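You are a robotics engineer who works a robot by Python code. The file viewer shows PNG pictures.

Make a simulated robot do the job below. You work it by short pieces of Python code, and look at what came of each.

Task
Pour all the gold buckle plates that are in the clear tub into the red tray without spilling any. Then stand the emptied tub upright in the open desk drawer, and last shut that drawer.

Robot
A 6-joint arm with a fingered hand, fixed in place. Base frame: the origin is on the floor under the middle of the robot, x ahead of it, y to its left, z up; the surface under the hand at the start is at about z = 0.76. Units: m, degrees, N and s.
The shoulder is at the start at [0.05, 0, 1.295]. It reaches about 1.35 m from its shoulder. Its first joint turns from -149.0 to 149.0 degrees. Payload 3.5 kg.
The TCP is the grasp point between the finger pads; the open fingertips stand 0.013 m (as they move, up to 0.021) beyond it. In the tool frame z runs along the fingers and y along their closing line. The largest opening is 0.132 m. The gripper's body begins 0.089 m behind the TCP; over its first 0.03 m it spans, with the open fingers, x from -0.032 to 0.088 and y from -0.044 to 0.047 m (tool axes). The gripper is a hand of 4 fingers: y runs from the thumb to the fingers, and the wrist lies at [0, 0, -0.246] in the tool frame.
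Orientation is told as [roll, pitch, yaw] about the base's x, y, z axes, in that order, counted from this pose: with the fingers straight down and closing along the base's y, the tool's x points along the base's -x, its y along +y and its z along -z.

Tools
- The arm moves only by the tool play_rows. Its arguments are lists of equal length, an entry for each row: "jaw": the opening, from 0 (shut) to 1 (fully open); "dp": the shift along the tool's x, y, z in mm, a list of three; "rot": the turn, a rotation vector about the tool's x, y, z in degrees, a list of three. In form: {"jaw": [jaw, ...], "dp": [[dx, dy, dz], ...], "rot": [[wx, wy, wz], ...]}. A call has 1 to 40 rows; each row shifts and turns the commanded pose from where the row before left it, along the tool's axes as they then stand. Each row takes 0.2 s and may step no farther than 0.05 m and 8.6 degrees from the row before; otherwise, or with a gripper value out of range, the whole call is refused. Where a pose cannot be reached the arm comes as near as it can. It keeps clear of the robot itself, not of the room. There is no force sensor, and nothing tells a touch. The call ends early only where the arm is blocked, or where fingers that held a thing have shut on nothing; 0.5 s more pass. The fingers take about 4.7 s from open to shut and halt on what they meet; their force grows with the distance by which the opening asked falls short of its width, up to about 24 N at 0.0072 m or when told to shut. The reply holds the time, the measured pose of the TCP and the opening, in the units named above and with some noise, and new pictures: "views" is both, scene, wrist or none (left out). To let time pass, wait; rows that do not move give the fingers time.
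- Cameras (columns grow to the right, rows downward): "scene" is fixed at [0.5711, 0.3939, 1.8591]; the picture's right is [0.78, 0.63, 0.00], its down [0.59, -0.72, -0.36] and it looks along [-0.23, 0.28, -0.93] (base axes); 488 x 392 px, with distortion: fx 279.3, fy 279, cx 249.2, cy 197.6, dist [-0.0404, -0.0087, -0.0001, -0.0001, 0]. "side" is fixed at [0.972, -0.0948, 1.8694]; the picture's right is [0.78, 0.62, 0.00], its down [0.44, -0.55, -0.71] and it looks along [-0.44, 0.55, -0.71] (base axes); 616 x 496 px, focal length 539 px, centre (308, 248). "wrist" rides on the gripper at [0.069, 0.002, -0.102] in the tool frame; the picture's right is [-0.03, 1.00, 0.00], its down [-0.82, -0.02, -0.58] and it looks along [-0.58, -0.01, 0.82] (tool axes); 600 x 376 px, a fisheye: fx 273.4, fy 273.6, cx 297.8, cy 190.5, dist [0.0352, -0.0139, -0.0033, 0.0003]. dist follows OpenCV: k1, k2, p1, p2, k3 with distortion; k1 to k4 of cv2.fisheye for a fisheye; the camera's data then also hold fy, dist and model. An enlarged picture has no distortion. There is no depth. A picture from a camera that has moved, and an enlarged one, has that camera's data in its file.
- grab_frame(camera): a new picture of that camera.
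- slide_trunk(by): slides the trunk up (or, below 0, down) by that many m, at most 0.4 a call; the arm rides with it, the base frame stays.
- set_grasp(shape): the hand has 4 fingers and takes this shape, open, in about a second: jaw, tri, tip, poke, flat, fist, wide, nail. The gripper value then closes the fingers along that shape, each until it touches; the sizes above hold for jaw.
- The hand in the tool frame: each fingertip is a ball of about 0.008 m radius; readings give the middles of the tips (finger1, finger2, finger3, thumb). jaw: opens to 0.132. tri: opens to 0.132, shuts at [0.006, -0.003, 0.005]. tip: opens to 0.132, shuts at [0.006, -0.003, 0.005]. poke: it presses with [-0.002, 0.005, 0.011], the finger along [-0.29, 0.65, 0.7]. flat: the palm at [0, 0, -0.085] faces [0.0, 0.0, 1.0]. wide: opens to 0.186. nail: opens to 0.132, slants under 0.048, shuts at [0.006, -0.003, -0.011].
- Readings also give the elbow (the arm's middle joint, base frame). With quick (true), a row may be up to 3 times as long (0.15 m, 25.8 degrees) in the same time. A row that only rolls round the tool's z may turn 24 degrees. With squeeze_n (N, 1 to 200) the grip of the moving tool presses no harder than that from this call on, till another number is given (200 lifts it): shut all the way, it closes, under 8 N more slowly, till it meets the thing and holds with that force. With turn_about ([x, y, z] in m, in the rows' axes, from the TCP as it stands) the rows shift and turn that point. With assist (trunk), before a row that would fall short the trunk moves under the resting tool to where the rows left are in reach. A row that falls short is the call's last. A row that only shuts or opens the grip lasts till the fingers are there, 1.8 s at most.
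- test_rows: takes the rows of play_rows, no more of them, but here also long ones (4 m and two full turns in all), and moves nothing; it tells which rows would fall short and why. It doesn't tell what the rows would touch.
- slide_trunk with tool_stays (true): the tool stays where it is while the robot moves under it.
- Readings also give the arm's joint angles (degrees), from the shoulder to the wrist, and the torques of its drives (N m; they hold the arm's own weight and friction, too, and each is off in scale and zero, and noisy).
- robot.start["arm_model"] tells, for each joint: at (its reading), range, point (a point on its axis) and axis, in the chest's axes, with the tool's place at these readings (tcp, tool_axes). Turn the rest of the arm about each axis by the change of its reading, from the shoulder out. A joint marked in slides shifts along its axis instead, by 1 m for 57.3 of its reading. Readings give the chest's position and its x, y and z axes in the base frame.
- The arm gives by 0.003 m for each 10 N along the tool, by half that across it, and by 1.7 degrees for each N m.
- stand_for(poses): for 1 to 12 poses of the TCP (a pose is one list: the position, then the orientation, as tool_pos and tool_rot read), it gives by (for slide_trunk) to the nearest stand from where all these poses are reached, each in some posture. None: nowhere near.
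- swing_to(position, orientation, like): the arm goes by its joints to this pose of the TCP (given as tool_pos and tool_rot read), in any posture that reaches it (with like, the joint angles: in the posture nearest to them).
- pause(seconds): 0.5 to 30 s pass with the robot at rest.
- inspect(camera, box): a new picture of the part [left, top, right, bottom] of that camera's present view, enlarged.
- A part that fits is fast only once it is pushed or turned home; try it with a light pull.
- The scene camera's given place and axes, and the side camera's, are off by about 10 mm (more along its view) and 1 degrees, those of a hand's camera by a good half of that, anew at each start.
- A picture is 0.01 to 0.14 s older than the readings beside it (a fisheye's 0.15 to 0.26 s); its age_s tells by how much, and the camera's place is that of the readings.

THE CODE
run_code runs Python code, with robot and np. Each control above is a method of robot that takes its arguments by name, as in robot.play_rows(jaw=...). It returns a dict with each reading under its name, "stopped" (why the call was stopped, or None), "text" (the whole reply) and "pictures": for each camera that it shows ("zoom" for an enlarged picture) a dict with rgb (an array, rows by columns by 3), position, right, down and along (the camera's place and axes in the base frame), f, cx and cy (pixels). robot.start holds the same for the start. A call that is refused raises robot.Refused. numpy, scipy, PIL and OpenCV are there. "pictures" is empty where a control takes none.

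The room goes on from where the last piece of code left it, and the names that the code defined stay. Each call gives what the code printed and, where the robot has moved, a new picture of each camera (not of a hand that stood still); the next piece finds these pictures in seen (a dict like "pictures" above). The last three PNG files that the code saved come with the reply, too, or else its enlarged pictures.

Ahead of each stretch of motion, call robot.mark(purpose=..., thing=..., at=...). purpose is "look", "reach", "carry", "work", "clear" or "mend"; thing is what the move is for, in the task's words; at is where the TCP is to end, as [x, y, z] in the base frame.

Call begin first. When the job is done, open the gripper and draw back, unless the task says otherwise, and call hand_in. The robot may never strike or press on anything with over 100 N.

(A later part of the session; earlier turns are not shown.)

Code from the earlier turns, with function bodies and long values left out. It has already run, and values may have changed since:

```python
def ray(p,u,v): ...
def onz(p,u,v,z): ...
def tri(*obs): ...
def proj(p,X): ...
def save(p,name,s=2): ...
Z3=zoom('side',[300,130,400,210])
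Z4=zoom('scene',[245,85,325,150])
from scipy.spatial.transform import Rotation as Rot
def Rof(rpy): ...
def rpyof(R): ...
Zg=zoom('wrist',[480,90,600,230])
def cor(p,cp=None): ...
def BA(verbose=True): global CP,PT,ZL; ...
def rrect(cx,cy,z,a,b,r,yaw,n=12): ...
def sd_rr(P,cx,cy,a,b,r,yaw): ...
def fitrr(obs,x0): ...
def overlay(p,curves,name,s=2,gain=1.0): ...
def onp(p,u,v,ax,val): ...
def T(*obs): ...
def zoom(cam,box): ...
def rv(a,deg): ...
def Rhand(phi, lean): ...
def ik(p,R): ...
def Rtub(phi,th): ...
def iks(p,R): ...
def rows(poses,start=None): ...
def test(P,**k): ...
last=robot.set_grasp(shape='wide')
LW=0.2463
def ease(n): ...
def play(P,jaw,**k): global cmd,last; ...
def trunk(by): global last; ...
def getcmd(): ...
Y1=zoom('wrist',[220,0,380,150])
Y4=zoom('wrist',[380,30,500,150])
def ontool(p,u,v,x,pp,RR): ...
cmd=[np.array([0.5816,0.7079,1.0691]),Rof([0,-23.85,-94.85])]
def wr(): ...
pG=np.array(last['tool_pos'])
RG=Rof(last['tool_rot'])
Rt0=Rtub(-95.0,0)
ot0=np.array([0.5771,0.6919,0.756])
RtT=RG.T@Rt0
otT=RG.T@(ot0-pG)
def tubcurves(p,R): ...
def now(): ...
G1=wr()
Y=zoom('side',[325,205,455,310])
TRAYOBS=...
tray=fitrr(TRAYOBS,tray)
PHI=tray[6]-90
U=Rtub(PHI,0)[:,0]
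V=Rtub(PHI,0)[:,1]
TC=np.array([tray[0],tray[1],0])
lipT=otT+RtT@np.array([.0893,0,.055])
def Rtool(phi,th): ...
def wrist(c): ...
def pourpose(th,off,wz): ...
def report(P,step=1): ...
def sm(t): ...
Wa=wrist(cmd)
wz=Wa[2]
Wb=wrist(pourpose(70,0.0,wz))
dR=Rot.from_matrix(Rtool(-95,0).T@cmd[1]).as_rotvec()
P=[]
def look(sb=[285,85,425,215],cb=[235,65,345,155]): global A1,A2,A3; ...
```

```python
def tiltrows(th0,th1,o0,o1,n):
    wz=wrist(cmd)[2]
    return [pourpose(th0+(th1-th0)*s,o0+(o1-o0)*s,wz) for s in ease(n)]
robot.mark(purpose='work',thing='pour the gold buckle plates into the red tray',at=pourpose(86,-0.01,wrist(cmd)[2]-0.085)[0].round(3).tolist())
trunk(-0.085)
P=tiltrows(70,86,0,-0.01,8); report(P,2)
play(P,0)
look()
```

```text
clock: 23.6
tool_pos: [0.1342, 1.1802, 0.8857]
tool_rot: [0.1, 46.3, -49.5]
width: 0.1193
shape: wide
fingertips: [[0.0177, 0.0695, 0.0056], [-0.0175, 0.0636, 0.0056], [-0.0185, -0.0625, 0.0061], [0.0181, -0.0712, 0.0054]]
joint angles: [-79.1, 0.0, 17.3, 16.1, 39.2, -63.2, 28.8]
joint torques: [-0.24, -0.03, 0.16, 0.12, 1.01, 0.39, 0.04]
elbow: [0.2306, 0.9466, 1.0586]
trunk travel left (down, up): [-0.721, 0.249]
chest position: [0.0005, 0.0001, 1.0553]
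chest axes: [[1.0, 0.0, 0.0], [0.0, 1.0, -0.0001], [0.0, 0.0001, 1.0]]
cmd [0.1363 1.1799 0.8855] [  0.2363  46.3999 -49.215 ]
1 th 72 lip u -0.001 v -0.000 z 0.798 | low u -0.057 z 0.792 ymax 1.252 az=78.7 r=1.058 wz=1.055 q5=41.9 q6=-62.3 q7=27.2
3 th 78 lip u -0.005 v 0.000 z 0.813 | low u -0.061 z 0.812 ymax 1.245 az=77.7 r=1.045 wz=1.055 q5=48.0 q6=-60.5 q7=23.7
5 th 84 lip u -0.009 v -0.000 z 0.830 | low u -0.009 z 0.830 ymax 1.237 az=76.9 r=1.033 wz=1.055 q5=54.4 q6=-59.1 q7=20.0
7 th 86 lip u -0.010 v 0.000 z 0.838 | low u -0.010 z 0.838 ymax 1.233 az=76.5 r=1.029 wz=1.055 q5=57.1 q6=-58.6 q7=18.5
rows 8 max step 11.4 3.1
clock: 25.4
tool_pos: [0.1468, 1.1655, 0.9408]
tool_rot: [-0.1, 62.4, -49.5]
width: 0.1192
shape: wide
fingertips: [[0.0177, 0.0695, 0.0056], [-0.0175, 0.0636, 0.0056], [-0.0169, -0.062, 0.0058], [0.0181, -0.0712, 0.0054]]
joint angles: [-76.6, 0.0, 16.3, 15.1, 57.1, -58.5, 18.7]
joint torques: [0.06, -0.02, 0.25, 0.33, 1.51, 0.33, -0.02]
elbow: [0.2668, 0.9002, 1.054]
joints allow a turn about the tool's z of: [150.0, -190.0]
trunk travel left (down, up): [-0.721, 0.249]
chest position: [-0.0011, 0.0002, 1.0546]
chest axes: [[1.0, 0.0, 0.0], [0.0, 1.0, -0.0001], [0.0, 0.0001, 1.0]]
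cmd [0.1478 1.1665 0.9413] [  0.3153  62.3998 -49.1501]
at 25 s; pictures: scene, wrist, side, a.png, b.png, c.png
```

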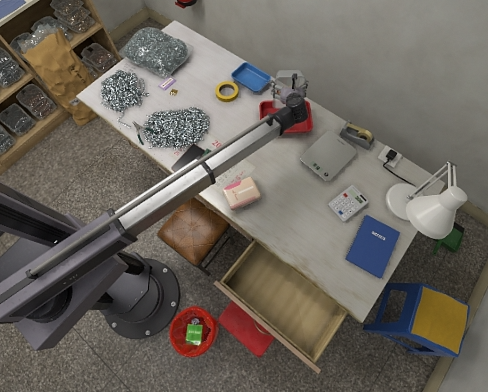

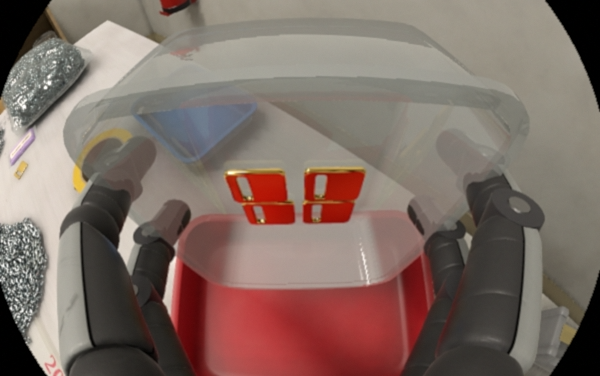

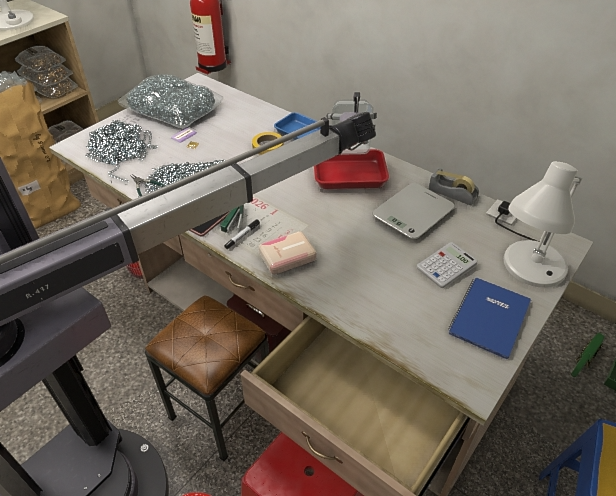

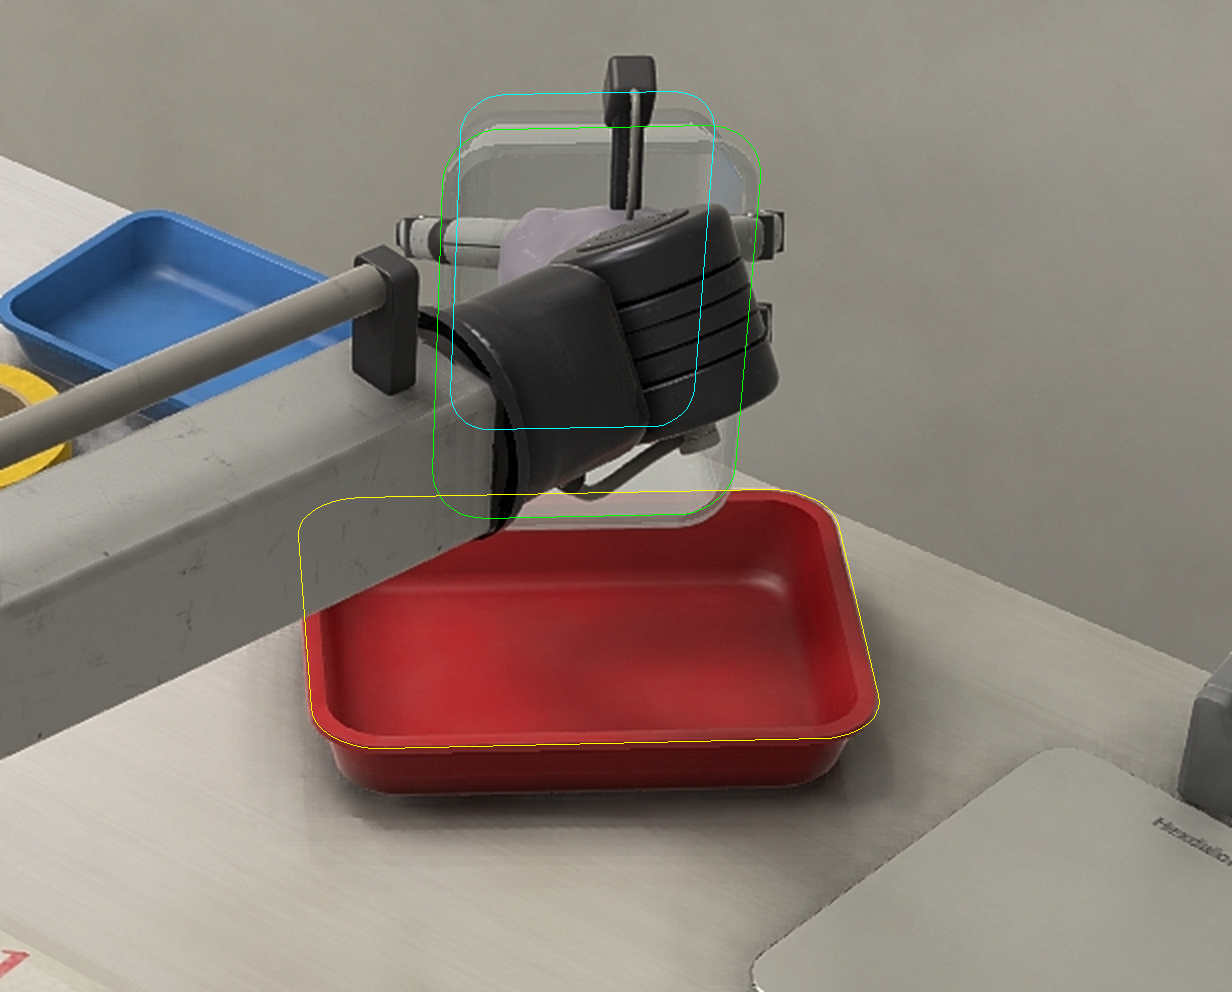

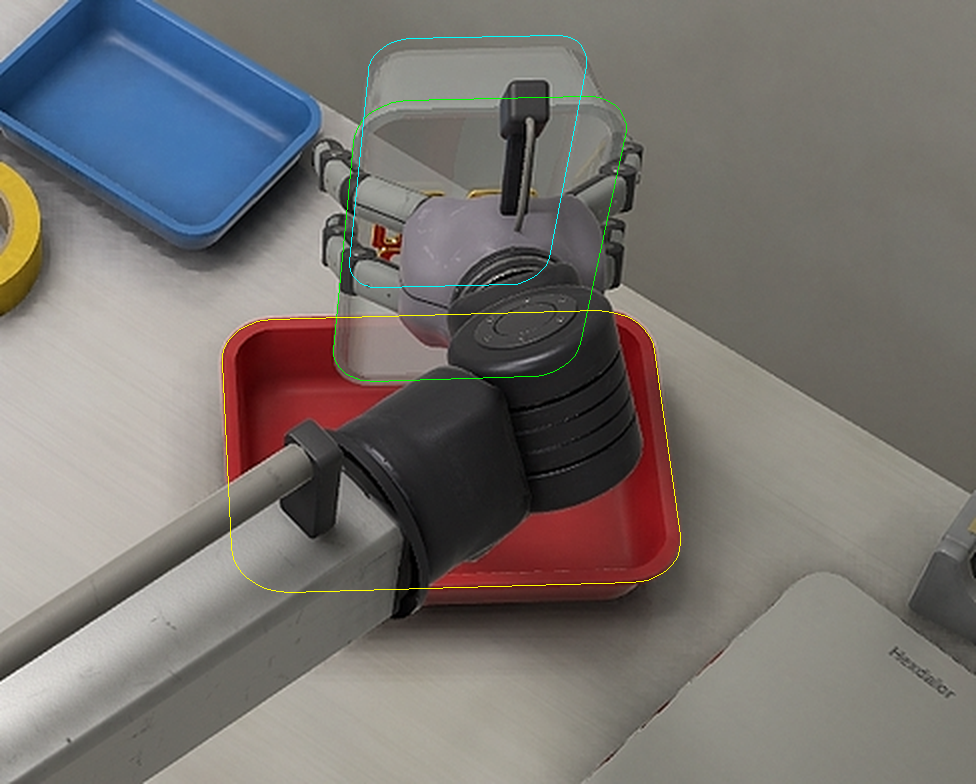

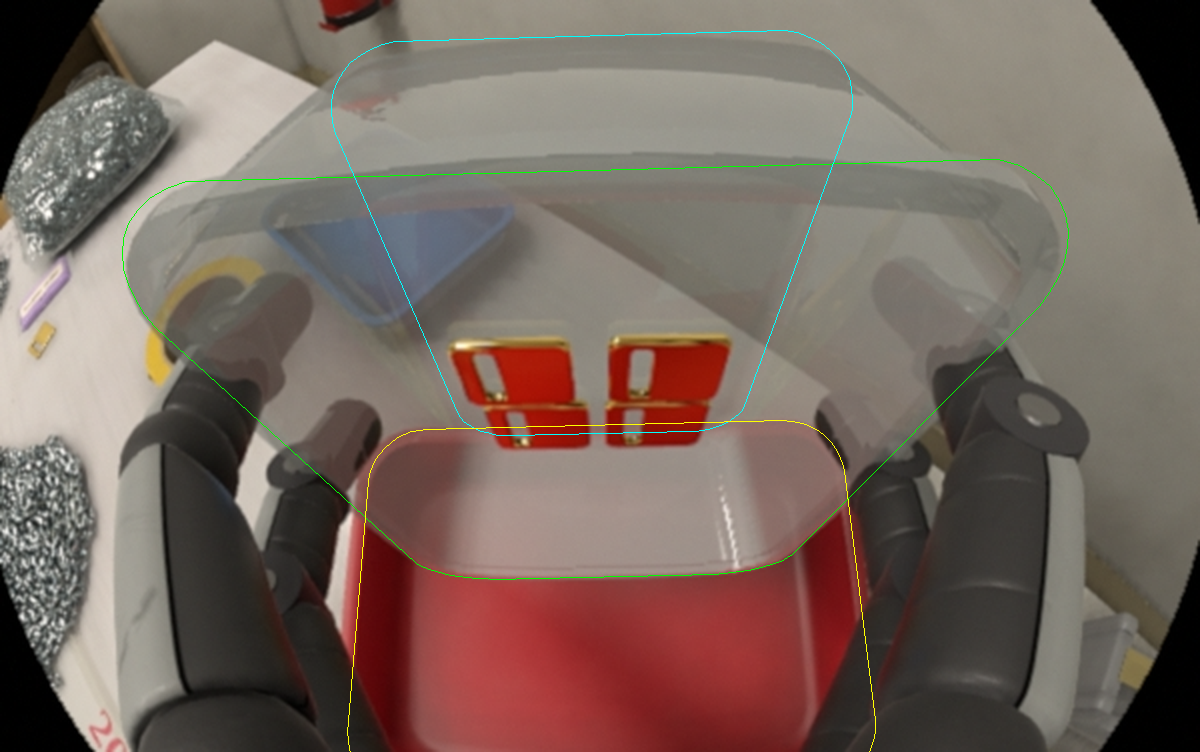

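```python
robot.mark(purpose='work',thing='pour the gold buckle plates into the red tray',at=pourpose(100,-0.035,wrist(cmd)[2]-0.05)[0].round(3).tolist())
trunk(-0.05)
P=tiltrows(86,100,-0.01,-0.035,10); report(P,2)
play(P,0)
def look2():
    global A3
    A3=wr(); overlay(A3,tubcurves(*now())+[rrect(*tray)],'c.png')
look2()
```

```text
clock: 26.6
tool_pos: [0.1463, 1.1649, 0.8905]
tool_rot: [-0.1, 62.2, -49.6]
width: 0.1192
shape: wide
fingertips: [[0.0177, 0.0695, 0.0056], [-0.0175, 0.0636, 0.0056], [-0.0169, -0.062, 0.0058], [0.0181, -0.0712, 0.0054]]
joint angles: [-76.6, 0.0, 16.3, 15.1, 56.9, -58.6, 18.8]
joint torques: [-0.36, -0.04, 0.29, 0.03, 1.31, 0.3, 0.03]
elbow: [0.265, 0.9047, 1.006]
trunk travel left (down, up): [-0.671, 0.299]
chest position: [0.0, 0.0001, 1.007]
chest axes: [[1.0, 0.0, 0.0], [0.0, 1.0, -0.0001], [0.0, 0.0001, 1.0]]
cmd [0.1478 1.1665 0.8913] [  0.3153  62.3998 -49.1501]
1 th 87 lip u -0.012 v -0.000 z 0.792 | low u -0.012 z 0.792 ymax 1.233 az=76.4 r=1.027 wz=1.005 q5=58.6 q6=-58.3 q7=17.6
3 th 91 lip u -0.019 v 0.000 z 0.805 | low u -0.019 z 0.805 ymax 1.232 az=76.1 r=1.024 wz=1.005 q5=62.7 q6=-57.5 q7=15.3
5 th 95 lip u -0.026 v 0.000 z 0.822 | low u -0.026 z 0.822 ymax 1.236 az=75.8 r=1.02 wz=1.005 q5=67.8 q6=-56.7 q7=12.5
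7 th 99 lip u -0.033 v -0.000 z 0.836 | low u -0.033 z 0.836 ymax 1.239 az=75.6 r=1.017 wz=1.005 q5=71.9 q6=-56.2 q7=10.1
9 th 100 lip u -0.035 v 0.000 z 0.841 | low u -0.035 z 0.841 ymax 1.240 az=75.5 r=1.016 wz=1.005 q5=73.5 q6=-56.1 q7=9.2
rows 10 max step 8.8 2.2
clock: 29.6
tool_pos: [0.1462, 1.1659, 0.948]
tool_rot: [1.1, 76.7, -48.4]
width: 0.1192
shape: wide
fingertips: [[0.0177, 0.0695, 0.0056], [-0.0175, 0.0636, 0.0056], [-0.0169, -0.062, 0.0058], [0.0181, -0.0712, 0.0054]]
joint angles: [-75.6, 0.0, 16.0, 14.7, 73.9, -55.9, 9.0]
joint torques: [0.08, -0.02, 0.29, -0.47, 1.48, 0.21, -0.02]
elbow: [0.276, 0.8879, 1.0057]
joints allow a turn about the tool's z of: [160.0, -180.0]
trunk travel left (down, up): [-0.671, 0.299]
chest position: [-0.001, -0.0003, 1.005]
chest axes: [[1.0, 0.0, 0.0], [0.0, 1.0, -0.0001], [0.0, 0.0001, 1.0]]
cmd [0.1482 1.166  0.9475] [  0.5188  76.3997 -48.9582]
at 30 s; pictures: scene, wrist, side, c.png
```

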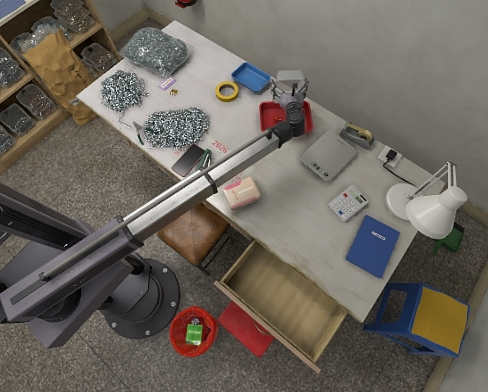

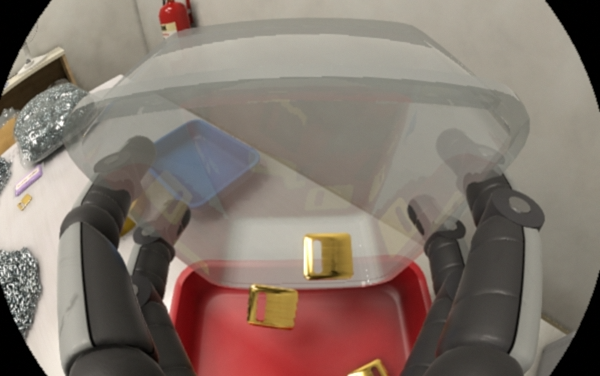

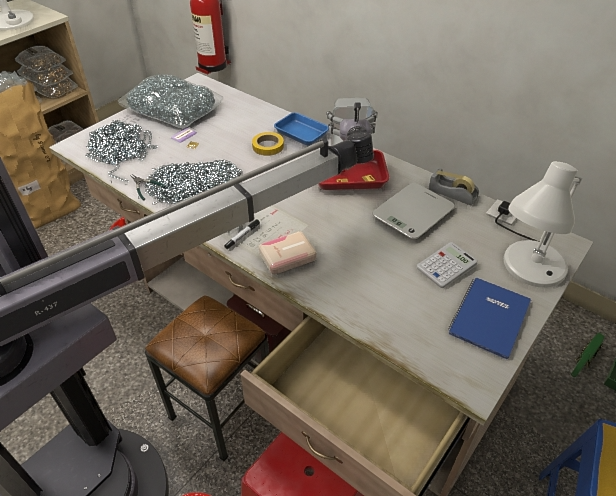

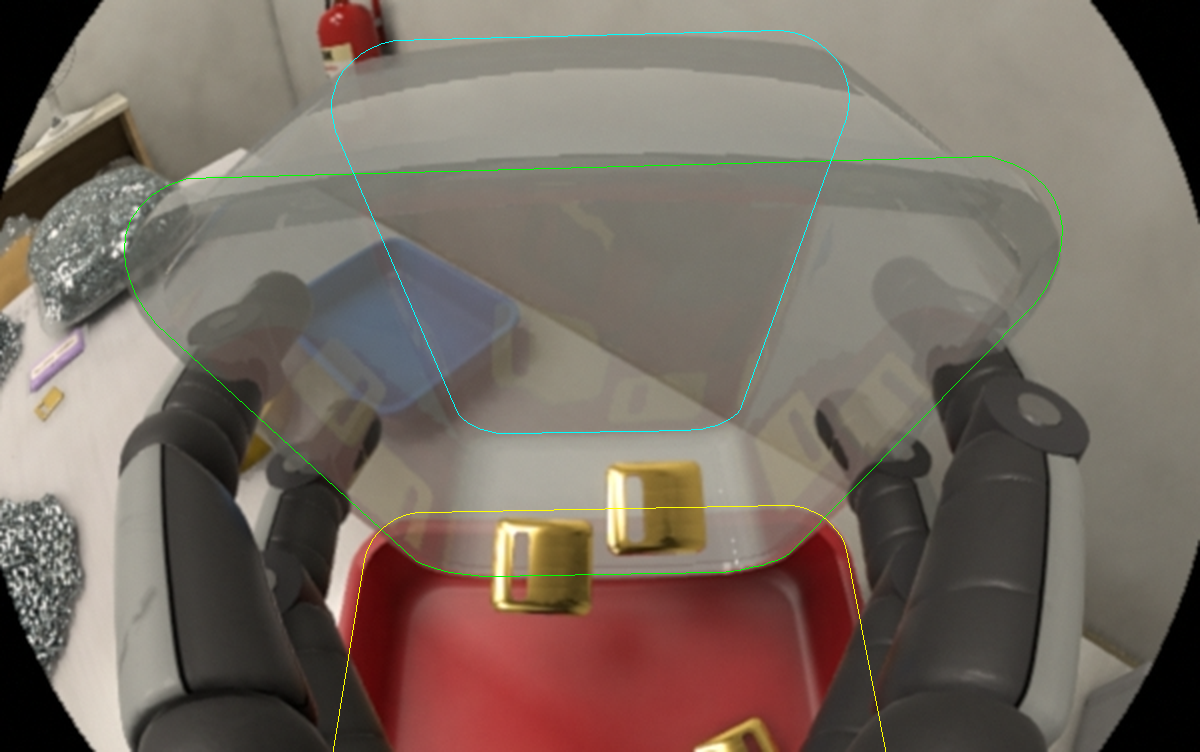

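```python
look2(); Y=zoom('side',[300,130,400,210]); save(Y,'a.png',1); Y=zoom('scene',[245,85,325,150]); save(Y,'b.png',1)
```

```text
at 30 s; pictures: c.png, a.png, b.png
```

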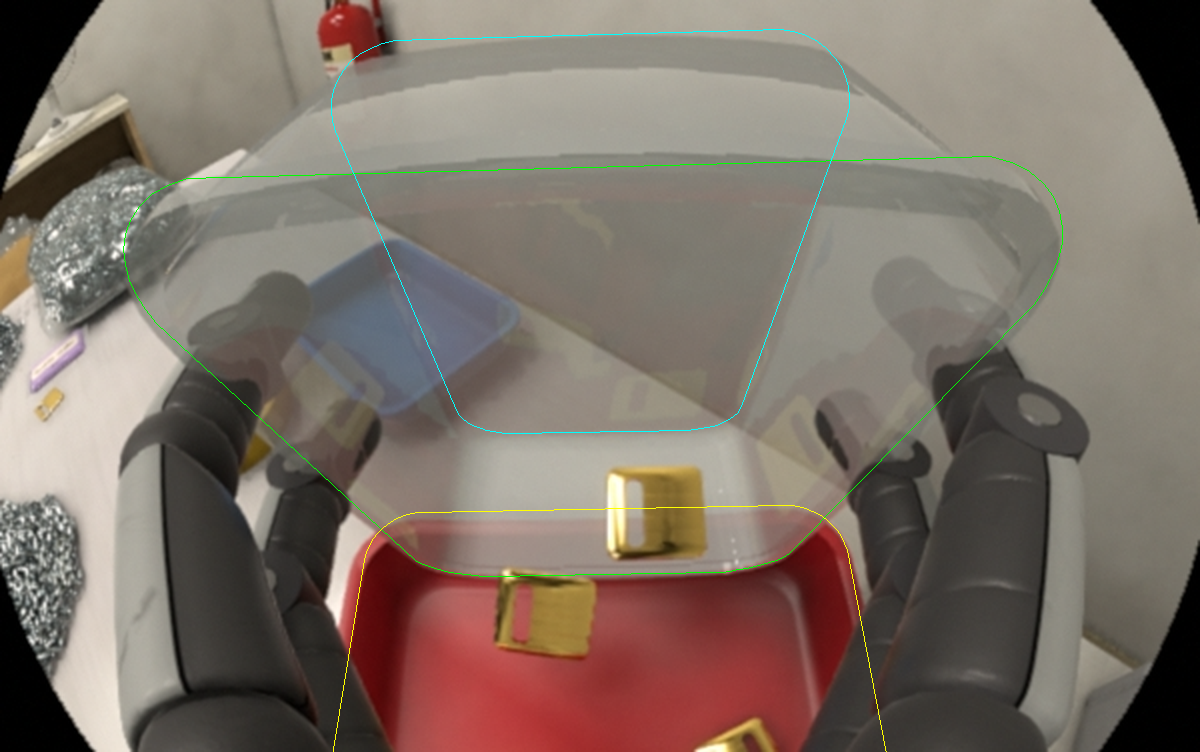

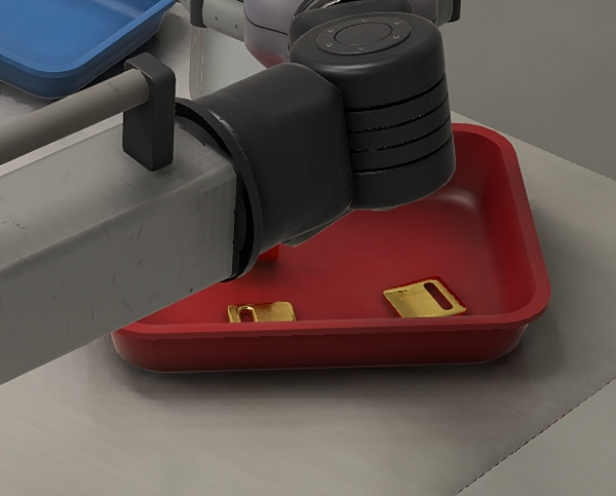

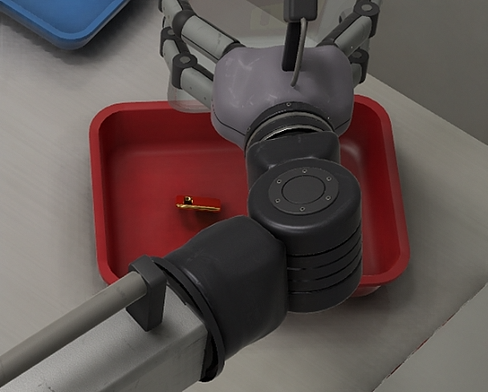

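```python
robot.mark(purpose='work',thing='pour the gold buckle plates into the red tray',at=pourpose(110,-0.035,wrist(cmd)[2]-0.035)[0].round(3).tolist())
trunk(-0.035)
P=tiltrows(100,110,-0.035,-0.035,8); report(P,2)
play(P,0)
look2(); Y=zoom('side',[300,130,400,210]); save(Y,'a.png',1); Y=zoom('scene',[245,85,325,150]); save(Y,'b.png',1)
```

```text
clock: 30.8
tool_pos: [0.1453, 1.1658, 0.9138]
tool_rot: [1.1, 76.6, -48.5]
width: 0.1192
shape: wide
fingertips: [[0.0177, 0.0695, 0.0056], [-0.0175, 0.0636, 0.0056], [-0.0169, -0.062, 0.0058], [0.0181, -0.0712, 0.0054]]
joint angles: [-75.7, 0.0, 15.9, 14.7, 73.6, -55.9, 9.1]
joint torques: [-0.21, -0.03, -0.2, 0.02, 1.27, 0.15, 0.03]
elbow: [0.2772, 0.8841, 0.9687]
trunk travel left (down, up): [-0.636, 0.334]
chest position: [0.0007, -0.0002, 0.9701]
chest axes: [[1.0, 0.0, 0.0], [0.0, 1.0, 0.0], [0.0, 0.0, 1.0]]
cmd [0.1482 1.166  0.9125] [  0.5188  76.3997 -48.9582]
1 th 101 lip u -0.035 v 0.000 z 0.813 | low u -0.035 z 0.813 ymax 1.240 az=75.3 r=1.014 wz=0.97 q5=75.3 q6=-56.0 q7=8.2
3 th 105 lip u -0.035 v 0.000 z 0.828 | low u -0.035 z 0.828 ymax 1.238 az=74.9 r=1.009 wz=0.97 q5=79.6 q6=-56.0 q7=5.7
5 th 109 lip u -0.035 v 0.000 z 0.844 | low u -0.035 z 0.844 ymax 1.236 az=74.5 r=1.004 wz=0.97 q5=83.9 q6=-56.1 q7=3.3
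7 th 110 lip u -0.035 v 0.000 z 0.851 | low u -0.035 z 0.851 ymax 1.235 az=74.4 r=1.002 wz=0.97 q5=85.7 q6=-56.2 q7=2.3
rows 8 max step 8.9 1.9
clock: 32.8
tool_pos: [0.1592, 1.1517, 0.9547]
tool_rot: [0.0, 86.4, -49.6]
width: 0.1192
shape: wide
fingertips: [[0.0177, 0.0695, 0.0056], [-0.0175, 0.0636, 0.0056], [-0.0169, -0.062, 0.0058], [0.0181, -0.0712, 0.0054]]
joint angles: [-74.4, 0.0, 15.5, 14.3, 85.6, -56.1, 2.4]
joint torques: [-0.24, 0.0, 0.18, 0.26, 1.49, 0.05, -0.03]
elbow: [0.2919, 0.8699, 0.9711]
joints allow a turn about the tool's z of: [170.0, -170.0]
trunk travel left (down, up): [-0.636, 0.334]
chest position: [0.0007, -0.0002, 0.9701]
chest axes: [[1.0, 0.0, 0.0], [0.0, 1.0, 0.0], [0.0, 0.0, 1.0]]
cmd [0.1602 1.152  0.9549] [  1.5962  86.3988 -47.8888]
at 33 s; pictures: scene, wrist, side, c.png, a.png, b.png
```

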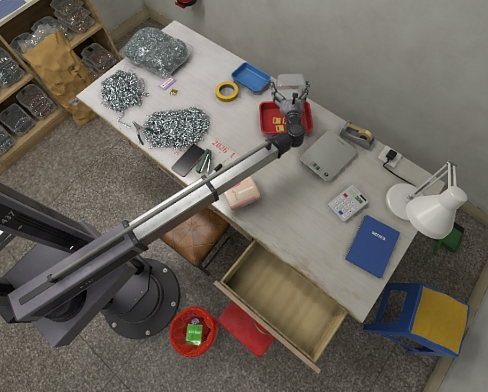

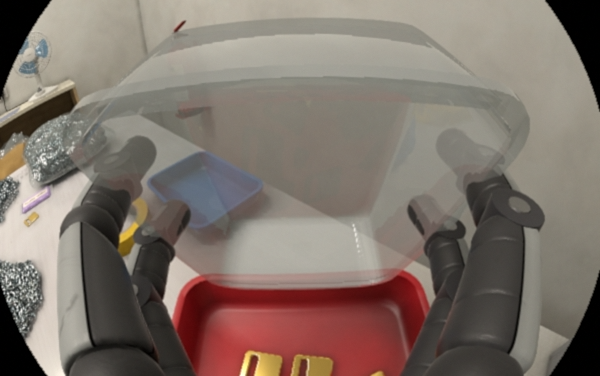

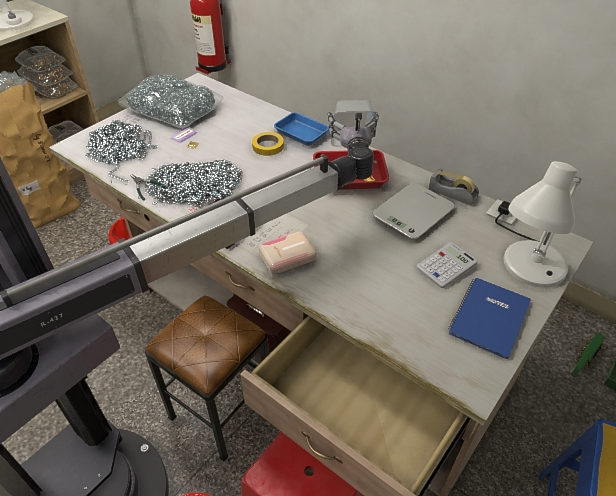

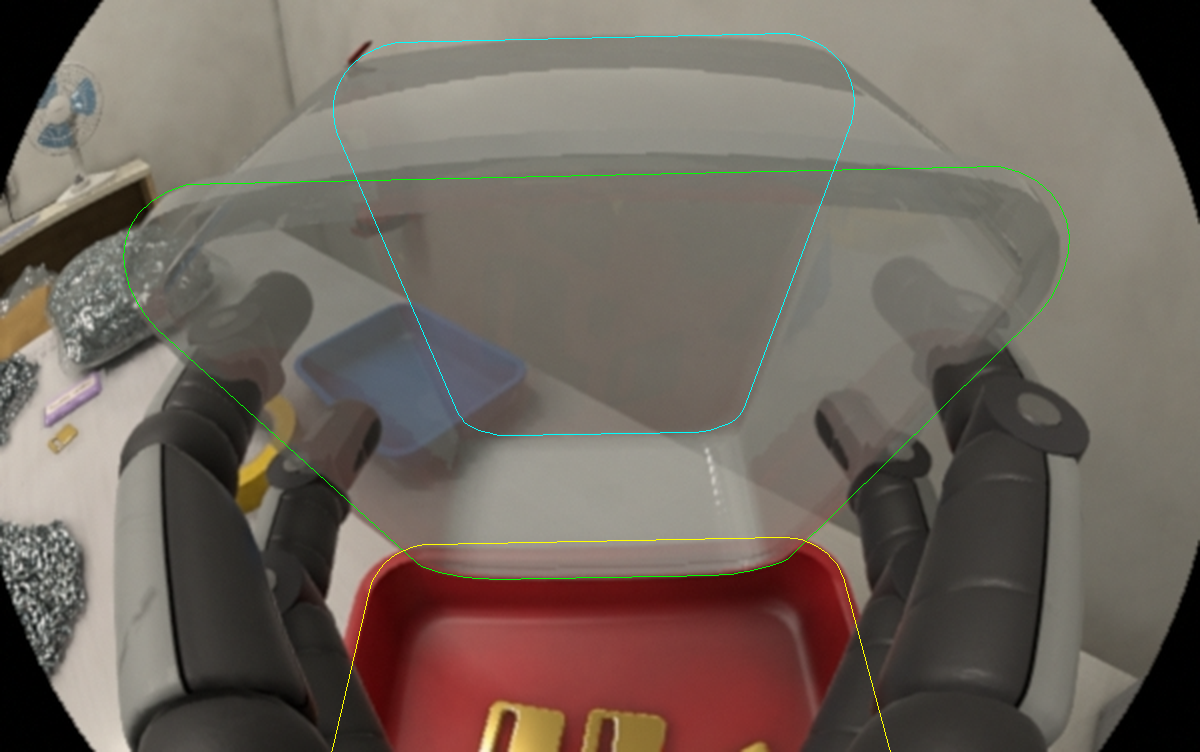

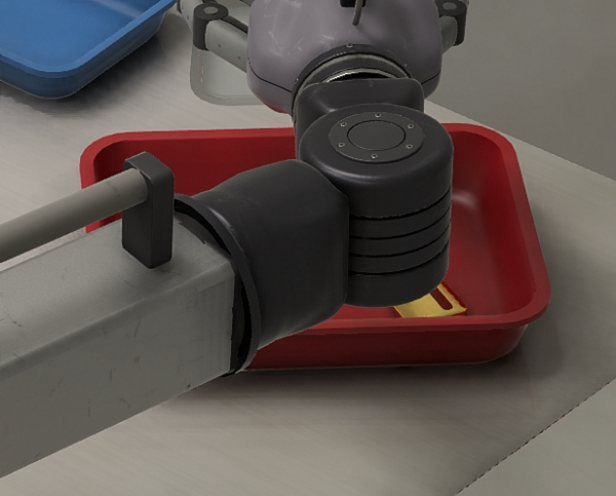

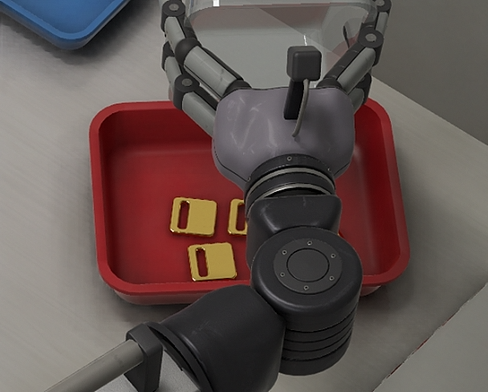

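```python
print({k:PT[k] for k in('dfl','dbl','dfr','dbr','floorR','corner','dlow')})
print('desk edge',[onz(cor(Y1),u,v,.756) for u,v in [(5,280),(110,270),(460,230),(595,214)]],[onz(cor(Y4),u,v,.756) for u,v in [(5,213),(360,173)]])
print('inner front floor',[onz(cor(Y1),u,v,PT['floorR'][2]) for u,v in [(123,420),(360,400),(595,378)]])
DC=np.array([0.65,0.499]); wz=1.135
Rend=Rtool(0,0); pend=np.r_[DC,0]-Rend@otT; pend[2]=wz+LW*Rend[2,2]; Wb=wrist((pend,Rend)); Wa=wrist(cmd); up=wz-Wa[2]; Wa[2]=wz
P=[]
for s in ease(24):
    R=Rtool(PHI*(1-s),110*(1-s)); P.append((Wa+(Wb-Wa)*s+LW*R[:,2],R))
for p,R in P[1::2]:
    pts=np.vstack(tubcurves(p,R)); print(pts[pts[:,2].argmin()],iks(p,R))
print(up,pend)
```

```text
{'dfl': array([0.3977, 0.3663, 0.7198]), 'dbl': array([0.3979, 0.3822, 0.7197]), 'dfr': array([0.8978, 0.3657, 0.7193]), 'dbr': array([0.896 , 0.3812, 0.7196]), 'floorR': array([0.8598, 0.3936, 0.5939]), 'corner': array([0.9176, 0.6017, 0.7561]), 'dlow': array([0.3974, 0.3659, 0.5824])}
desk edge [array([0.4421, 0.6017, 0.756 ]), array([0.4908, 0.601 , 0.756 ]), array([0.6464, 0.6014, 0.756 ]), array([0.7034, 0.6018, 0.756 ])] [array([0.6878, 0.6018, 0.756 ]), array([0.8355, 0.6019, 0.756 ])]
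inner front floor [array([0.4231, 0.3962, 0.5939]), array([0.6039, 0.3939, 0.5939]), array([0.7754, 0.3936, 0.5939])]
[0.1819 1.1822 1.0068] az=74.0 r=0.996 wz=1.135 q5=83.5 q6=-57.5 q7=3.4
[0.1925 1.1428 0.9822] az=73.1 r=0.976 wz=1.135 q5=77.5 q6=-61.3 q7=6.0
[0.2151 1.078  0.9462] az=71.4 r=0.946 wz=1.135 q5=68.6 q6=-67.8 q7=8.3
[0.2551 0.9916 0.9059] az=69.1 r=0.908 wz=1.135 q5=57.9 q6=-76.1 q7=8.4
[0.2652 0.9155 0.8615] az=66.2 r=0.866 wz=1.135 q5=45.4 q6=-84.7 q7=5.0
[0.3464 0.8089 0.8259] az=62.7 r=0.823 wz=1.135 q5=31.4 q6=-91.2 q7=-2.4
[0.4415 0.714  0.8092] az=58.8 r=0.784 wz=1.135 q5=16.8 q6=-93.6 q7=-12.4
[0.5369 0.6397 0.8116] az=54.9 r=0.751 wz=1.135 q5=3.7 q6=-91.4 q7=-22.8
[0.6191 0.5882 0.8276] az=51.3 r=0.726 wz=1.135 q5=-6.3 q6=-86.0 q7=-31.4
[0.6799 0.5562 0.848 ] az=48.3 r=0.708 wz=1.135 q5=-12.8 q6=-79.9 q7=-37.4
[0.7161 0.5393 0.8644] az=46.4 r=0.699 wz=1.135 q5=-16.2 q6=-75.3 q7=-40.8
[0.728  0.534  0.8705] az=45.7 r=0.695 wz=1.135 q5=-17.3 q6=-73.7 q7=-41.9
0.16463225654160174 [0.6344 0.4981 0.9093]
at 33 s; pictures: none, as the robot has not moved
```

```python
robot.mark(purpose='carry',thing='emptied tub to the open desk drawer',at=[0.634,0.498,0.635])
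trunk(up)
t=test(P)['text']; print(t)
if t.startswith('every'):
    play(P,0)
    B1=zoom('side',[280,270,480,431]); B2=zoom('scene',[220,235,360,347]); B3=wr()
    gap=np.array([[.424,.394,.712],[.86,.394,.712],[.86,.602,.756],[.424,.602,.756]]); flo=np.array([[.424,.394,.594],[.86,.394,.594],[.86,.602,.594],[.424,.602,.594]])
    cs=tubcurves(*now())+[gap,flo]
    overlay(B1,cs[:2],'a.png');overlay(B2,cs[:2],'b.png');overlay(B3,cs[:2]+[c[None] for c in np.r_[gap,flo]],'c.png')
```

```text
clock: 35.1
tool_pos: [0.16, 1.152, 1.1193]
tool_rot: [0.0, 86.3, -49.6]
width: 0.1192
shape: wide
fingertips: [[0.0177, 0.0695, 0.0056], [-0.0175, 0.0636, 0.0056], [-0.0169, -0.062, 0.0058], [0.0181, -0.0712, 0.0054]]
joint angles: [-74.4, 0.0, 15.6, 14.3, 85.6, -56.1, 2.5]
joint torques: [0.07, -0.03, -0.01, 0.01, 1.51, 0.04, -0.02]
elbow: [0.2933, 0.8696, 1.1366]
trunk travel left (down, up): [-0.8, 0.17]
chest position: [0.0007, -0.0003, 1.1365]
chest axes: [[1.0, 0.0, 0.0], [0.0, 1.0, -0.0001], [0.0, 0.0001, 1.0]]
cmd [0.1602 1.152  1.1195] [  1.5962  86.3988 -47.8888]
would fall short: row 18 (row 18: the arm can't take that pose from this posture; short by 0.031 m and 4.0 degrees; another posture of the arm reaches the last pose; with assist the robot looks for a place from which the rows are in reach)
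fingertips at the last pose, as now bent (base frame): [[0.62, 0.569, 0.897], [0.653, 0.562, 0.91], [0.654, 0.437, 0.91], [0.62, 0.428, 0.897]]
at 35 s; pictures: scene, wrist, side
```

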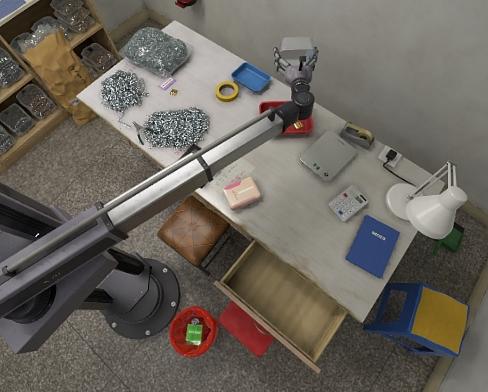

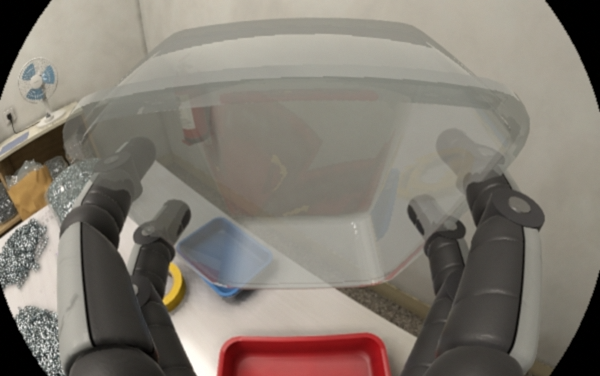

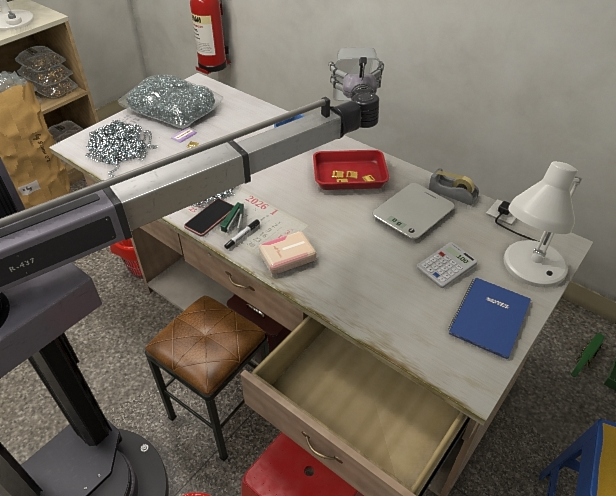

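```python
def mk(n,dz=0):
    P=[]
    for s in ease(n):
        R=Rtool(PHI*(1-s),110*(1-s)); P.append((Wa+(Wb-Wa)*s+LW*R[:,2]+[0,0,dz*s],R))
    return P
for n in (24,25,26,28,30):
    for dz in (0,-0.001,0.001):
        dp,rot=rows(mk(n,dz)); print(n,dz,np.linalg.norm(dp,axis=1).max().round(1),np.linalg.norm(rot,axis=1).max().round(1),test(mk(n,dz))['text'].split('\n')[0][:150])
```

```text
24 0 61.6 7.9 would fall short: row 18 (row 18: the arm can't take that pose from this posture; short by 0.031 m and 4.0 degrees; another posture of the arm reaches
24 -0.001 61.6 7.9 every row is in reach
24 0.001 61.6 7.9 would fall short: row 17, 18, 19 (row 17: the arm can't take that pose from this posture; short by 0.037 m and 5.0 degrees; another posture of the arm
25 0 59.2 7.6 would fall short: row 18 (row 18: the arm can't take that pose from this posture; short by 0.033 m and 5.0 degrees; another posture of the arm reaches
25 -0.001 59.2 7.6 every row is in reach
25 0.001 59.2 7.6 would fall short: row 17, 18, 19 (row 17: the arm can't take that pose from this posture; short by 0.038 m and 5.0 degrees; another posture of the arm
26 0 56.9 7.3 would fall short: row 18, 19 (row 18: the arm can't take that pose from this posture; short by 0.012 m and 2.0 degrees; another posture of the arm rea
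26 -0.001 56.9 7.3 every row is in reach
26 0.001 56.9 7.3 would fall short: row 18, 19, 20 (row 18: the arm can't take that pose from this posture; short by 0.047 m and 6.0 degrees; another posture of the arm
28 0 52.9 6.7 every row is in reach
28 -0.001 52.9 6.7 every row is in reach
28 0.001 52.8 6.7 would fall short: row 20, 21, 22 (row 20: the arm can't take that pose from this posture; short by 0.042 m and 6.0 degrees; another posture of the arm
30 0 49.3 6.3 would fall short: row 16, 18, 20, 22, 24, 26, 28 (row 16: the arm can't take that pose from this posture; short by 0.023 m and 3.0 degrees; another po
30 -0.001 49.4 6.3 every row is in reach
30 0.001 49.3 6.3 would fall short: row 16, 18, 20, 22, 23, 24, 26, 28 (row 16: the arm can't take that pose from this posture; short by 0.035 m and 5.0 degrees; anothe
at 35 s; pictures: scene, wrist, side
```

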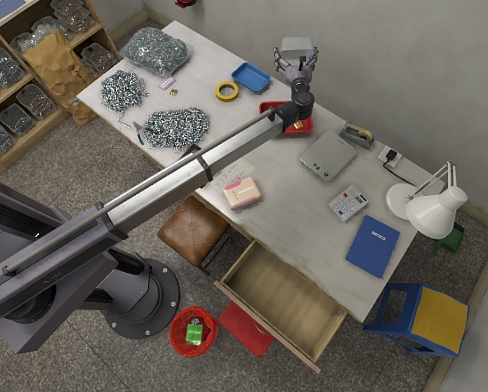

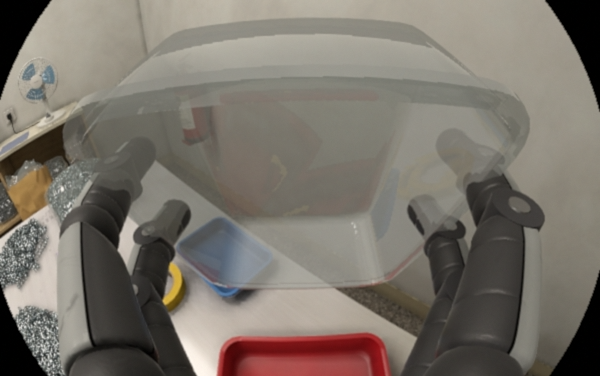

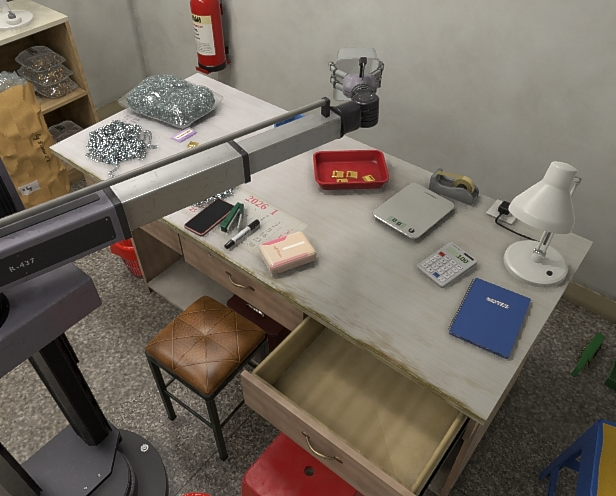

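```python
P=mk(30,-0.001)
t=test(P)['text']; print(t)
if t.startswith('every'):
    play(P,0)
    B1=zoom('side',[280,270,480,431]); B2=zoom('scene',[220,235,360,347]); B3=wr()
    gap=np.array([[.424,.394,.712],[.86,.394,.712],[.86,.602,.756],[.424,.602,.756]]); flo=np.array([[.424,.394,.594],[.86,.394,.594],[.86,.602,.594],[.424,.602,.594]])
    cs=tubcurves(*now())+[gap,flo]
    overlay(B1,cs[:2],'a.png');overlay(B2,cs[:2],'b.png');overlay(B3,cs[:2]+[c[None] for c in np.r_[gap,flo]],'c.png')
```

```text
every row is in reach
fingertips at the last pose, as now bent (base frame): [[0.62, 0.569, 0.896], [0.653, 0.562, 0.909], [0.653, 0.437, 0.909], [0.62, 0.428, 0.896]]
rows 30 max step 49.4 6.3
clock: 40.0
tool_pos: [0.4476, 0.6342, 0.8898]
tool_rot: [0.1, 6.4, -13.4]
width: 0.1192
shape: wide
fingertips: [[0.0177, 0.0695, 0.0056], [-0.0175, 0.0636, 0.0056], [-0.0169, -0.062, 0.0058], [0.0181, -0.0712, 0.0054]]
joint angles: [-55.8, 0.0, 8.5, 7.4, 6.0, -92.1, -20.6]
joint torques: [-0.53, -0.02, 0.11, 0.19, 0.23, -0.05, 0.02]
elbow: [0.4182, 0.5459, 1.1376]
out of reach, approached as far as the arm can: row 20 (row 20: the arm can't take that pose from this posture; short by 0.021 m and 3.0 degrees)
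joints allow a turn about the tool's z of: [190.0, -150.0]
trunk travel left (down, up): [-0.8, 0.17]
chest position: [0.0007, -0.0004, 1.1364]
chest axes: [[1.0, 0.0, 0.0], [0.0, 1.0, 0.0], [0.0, 0.0, 1.0]]
cmd [0.6344 0.4981 0.9083] [  0.1 -23.6   0.1]
at 40 s; pictures: scene, wrist, side, a.png, b.png, c.png
```

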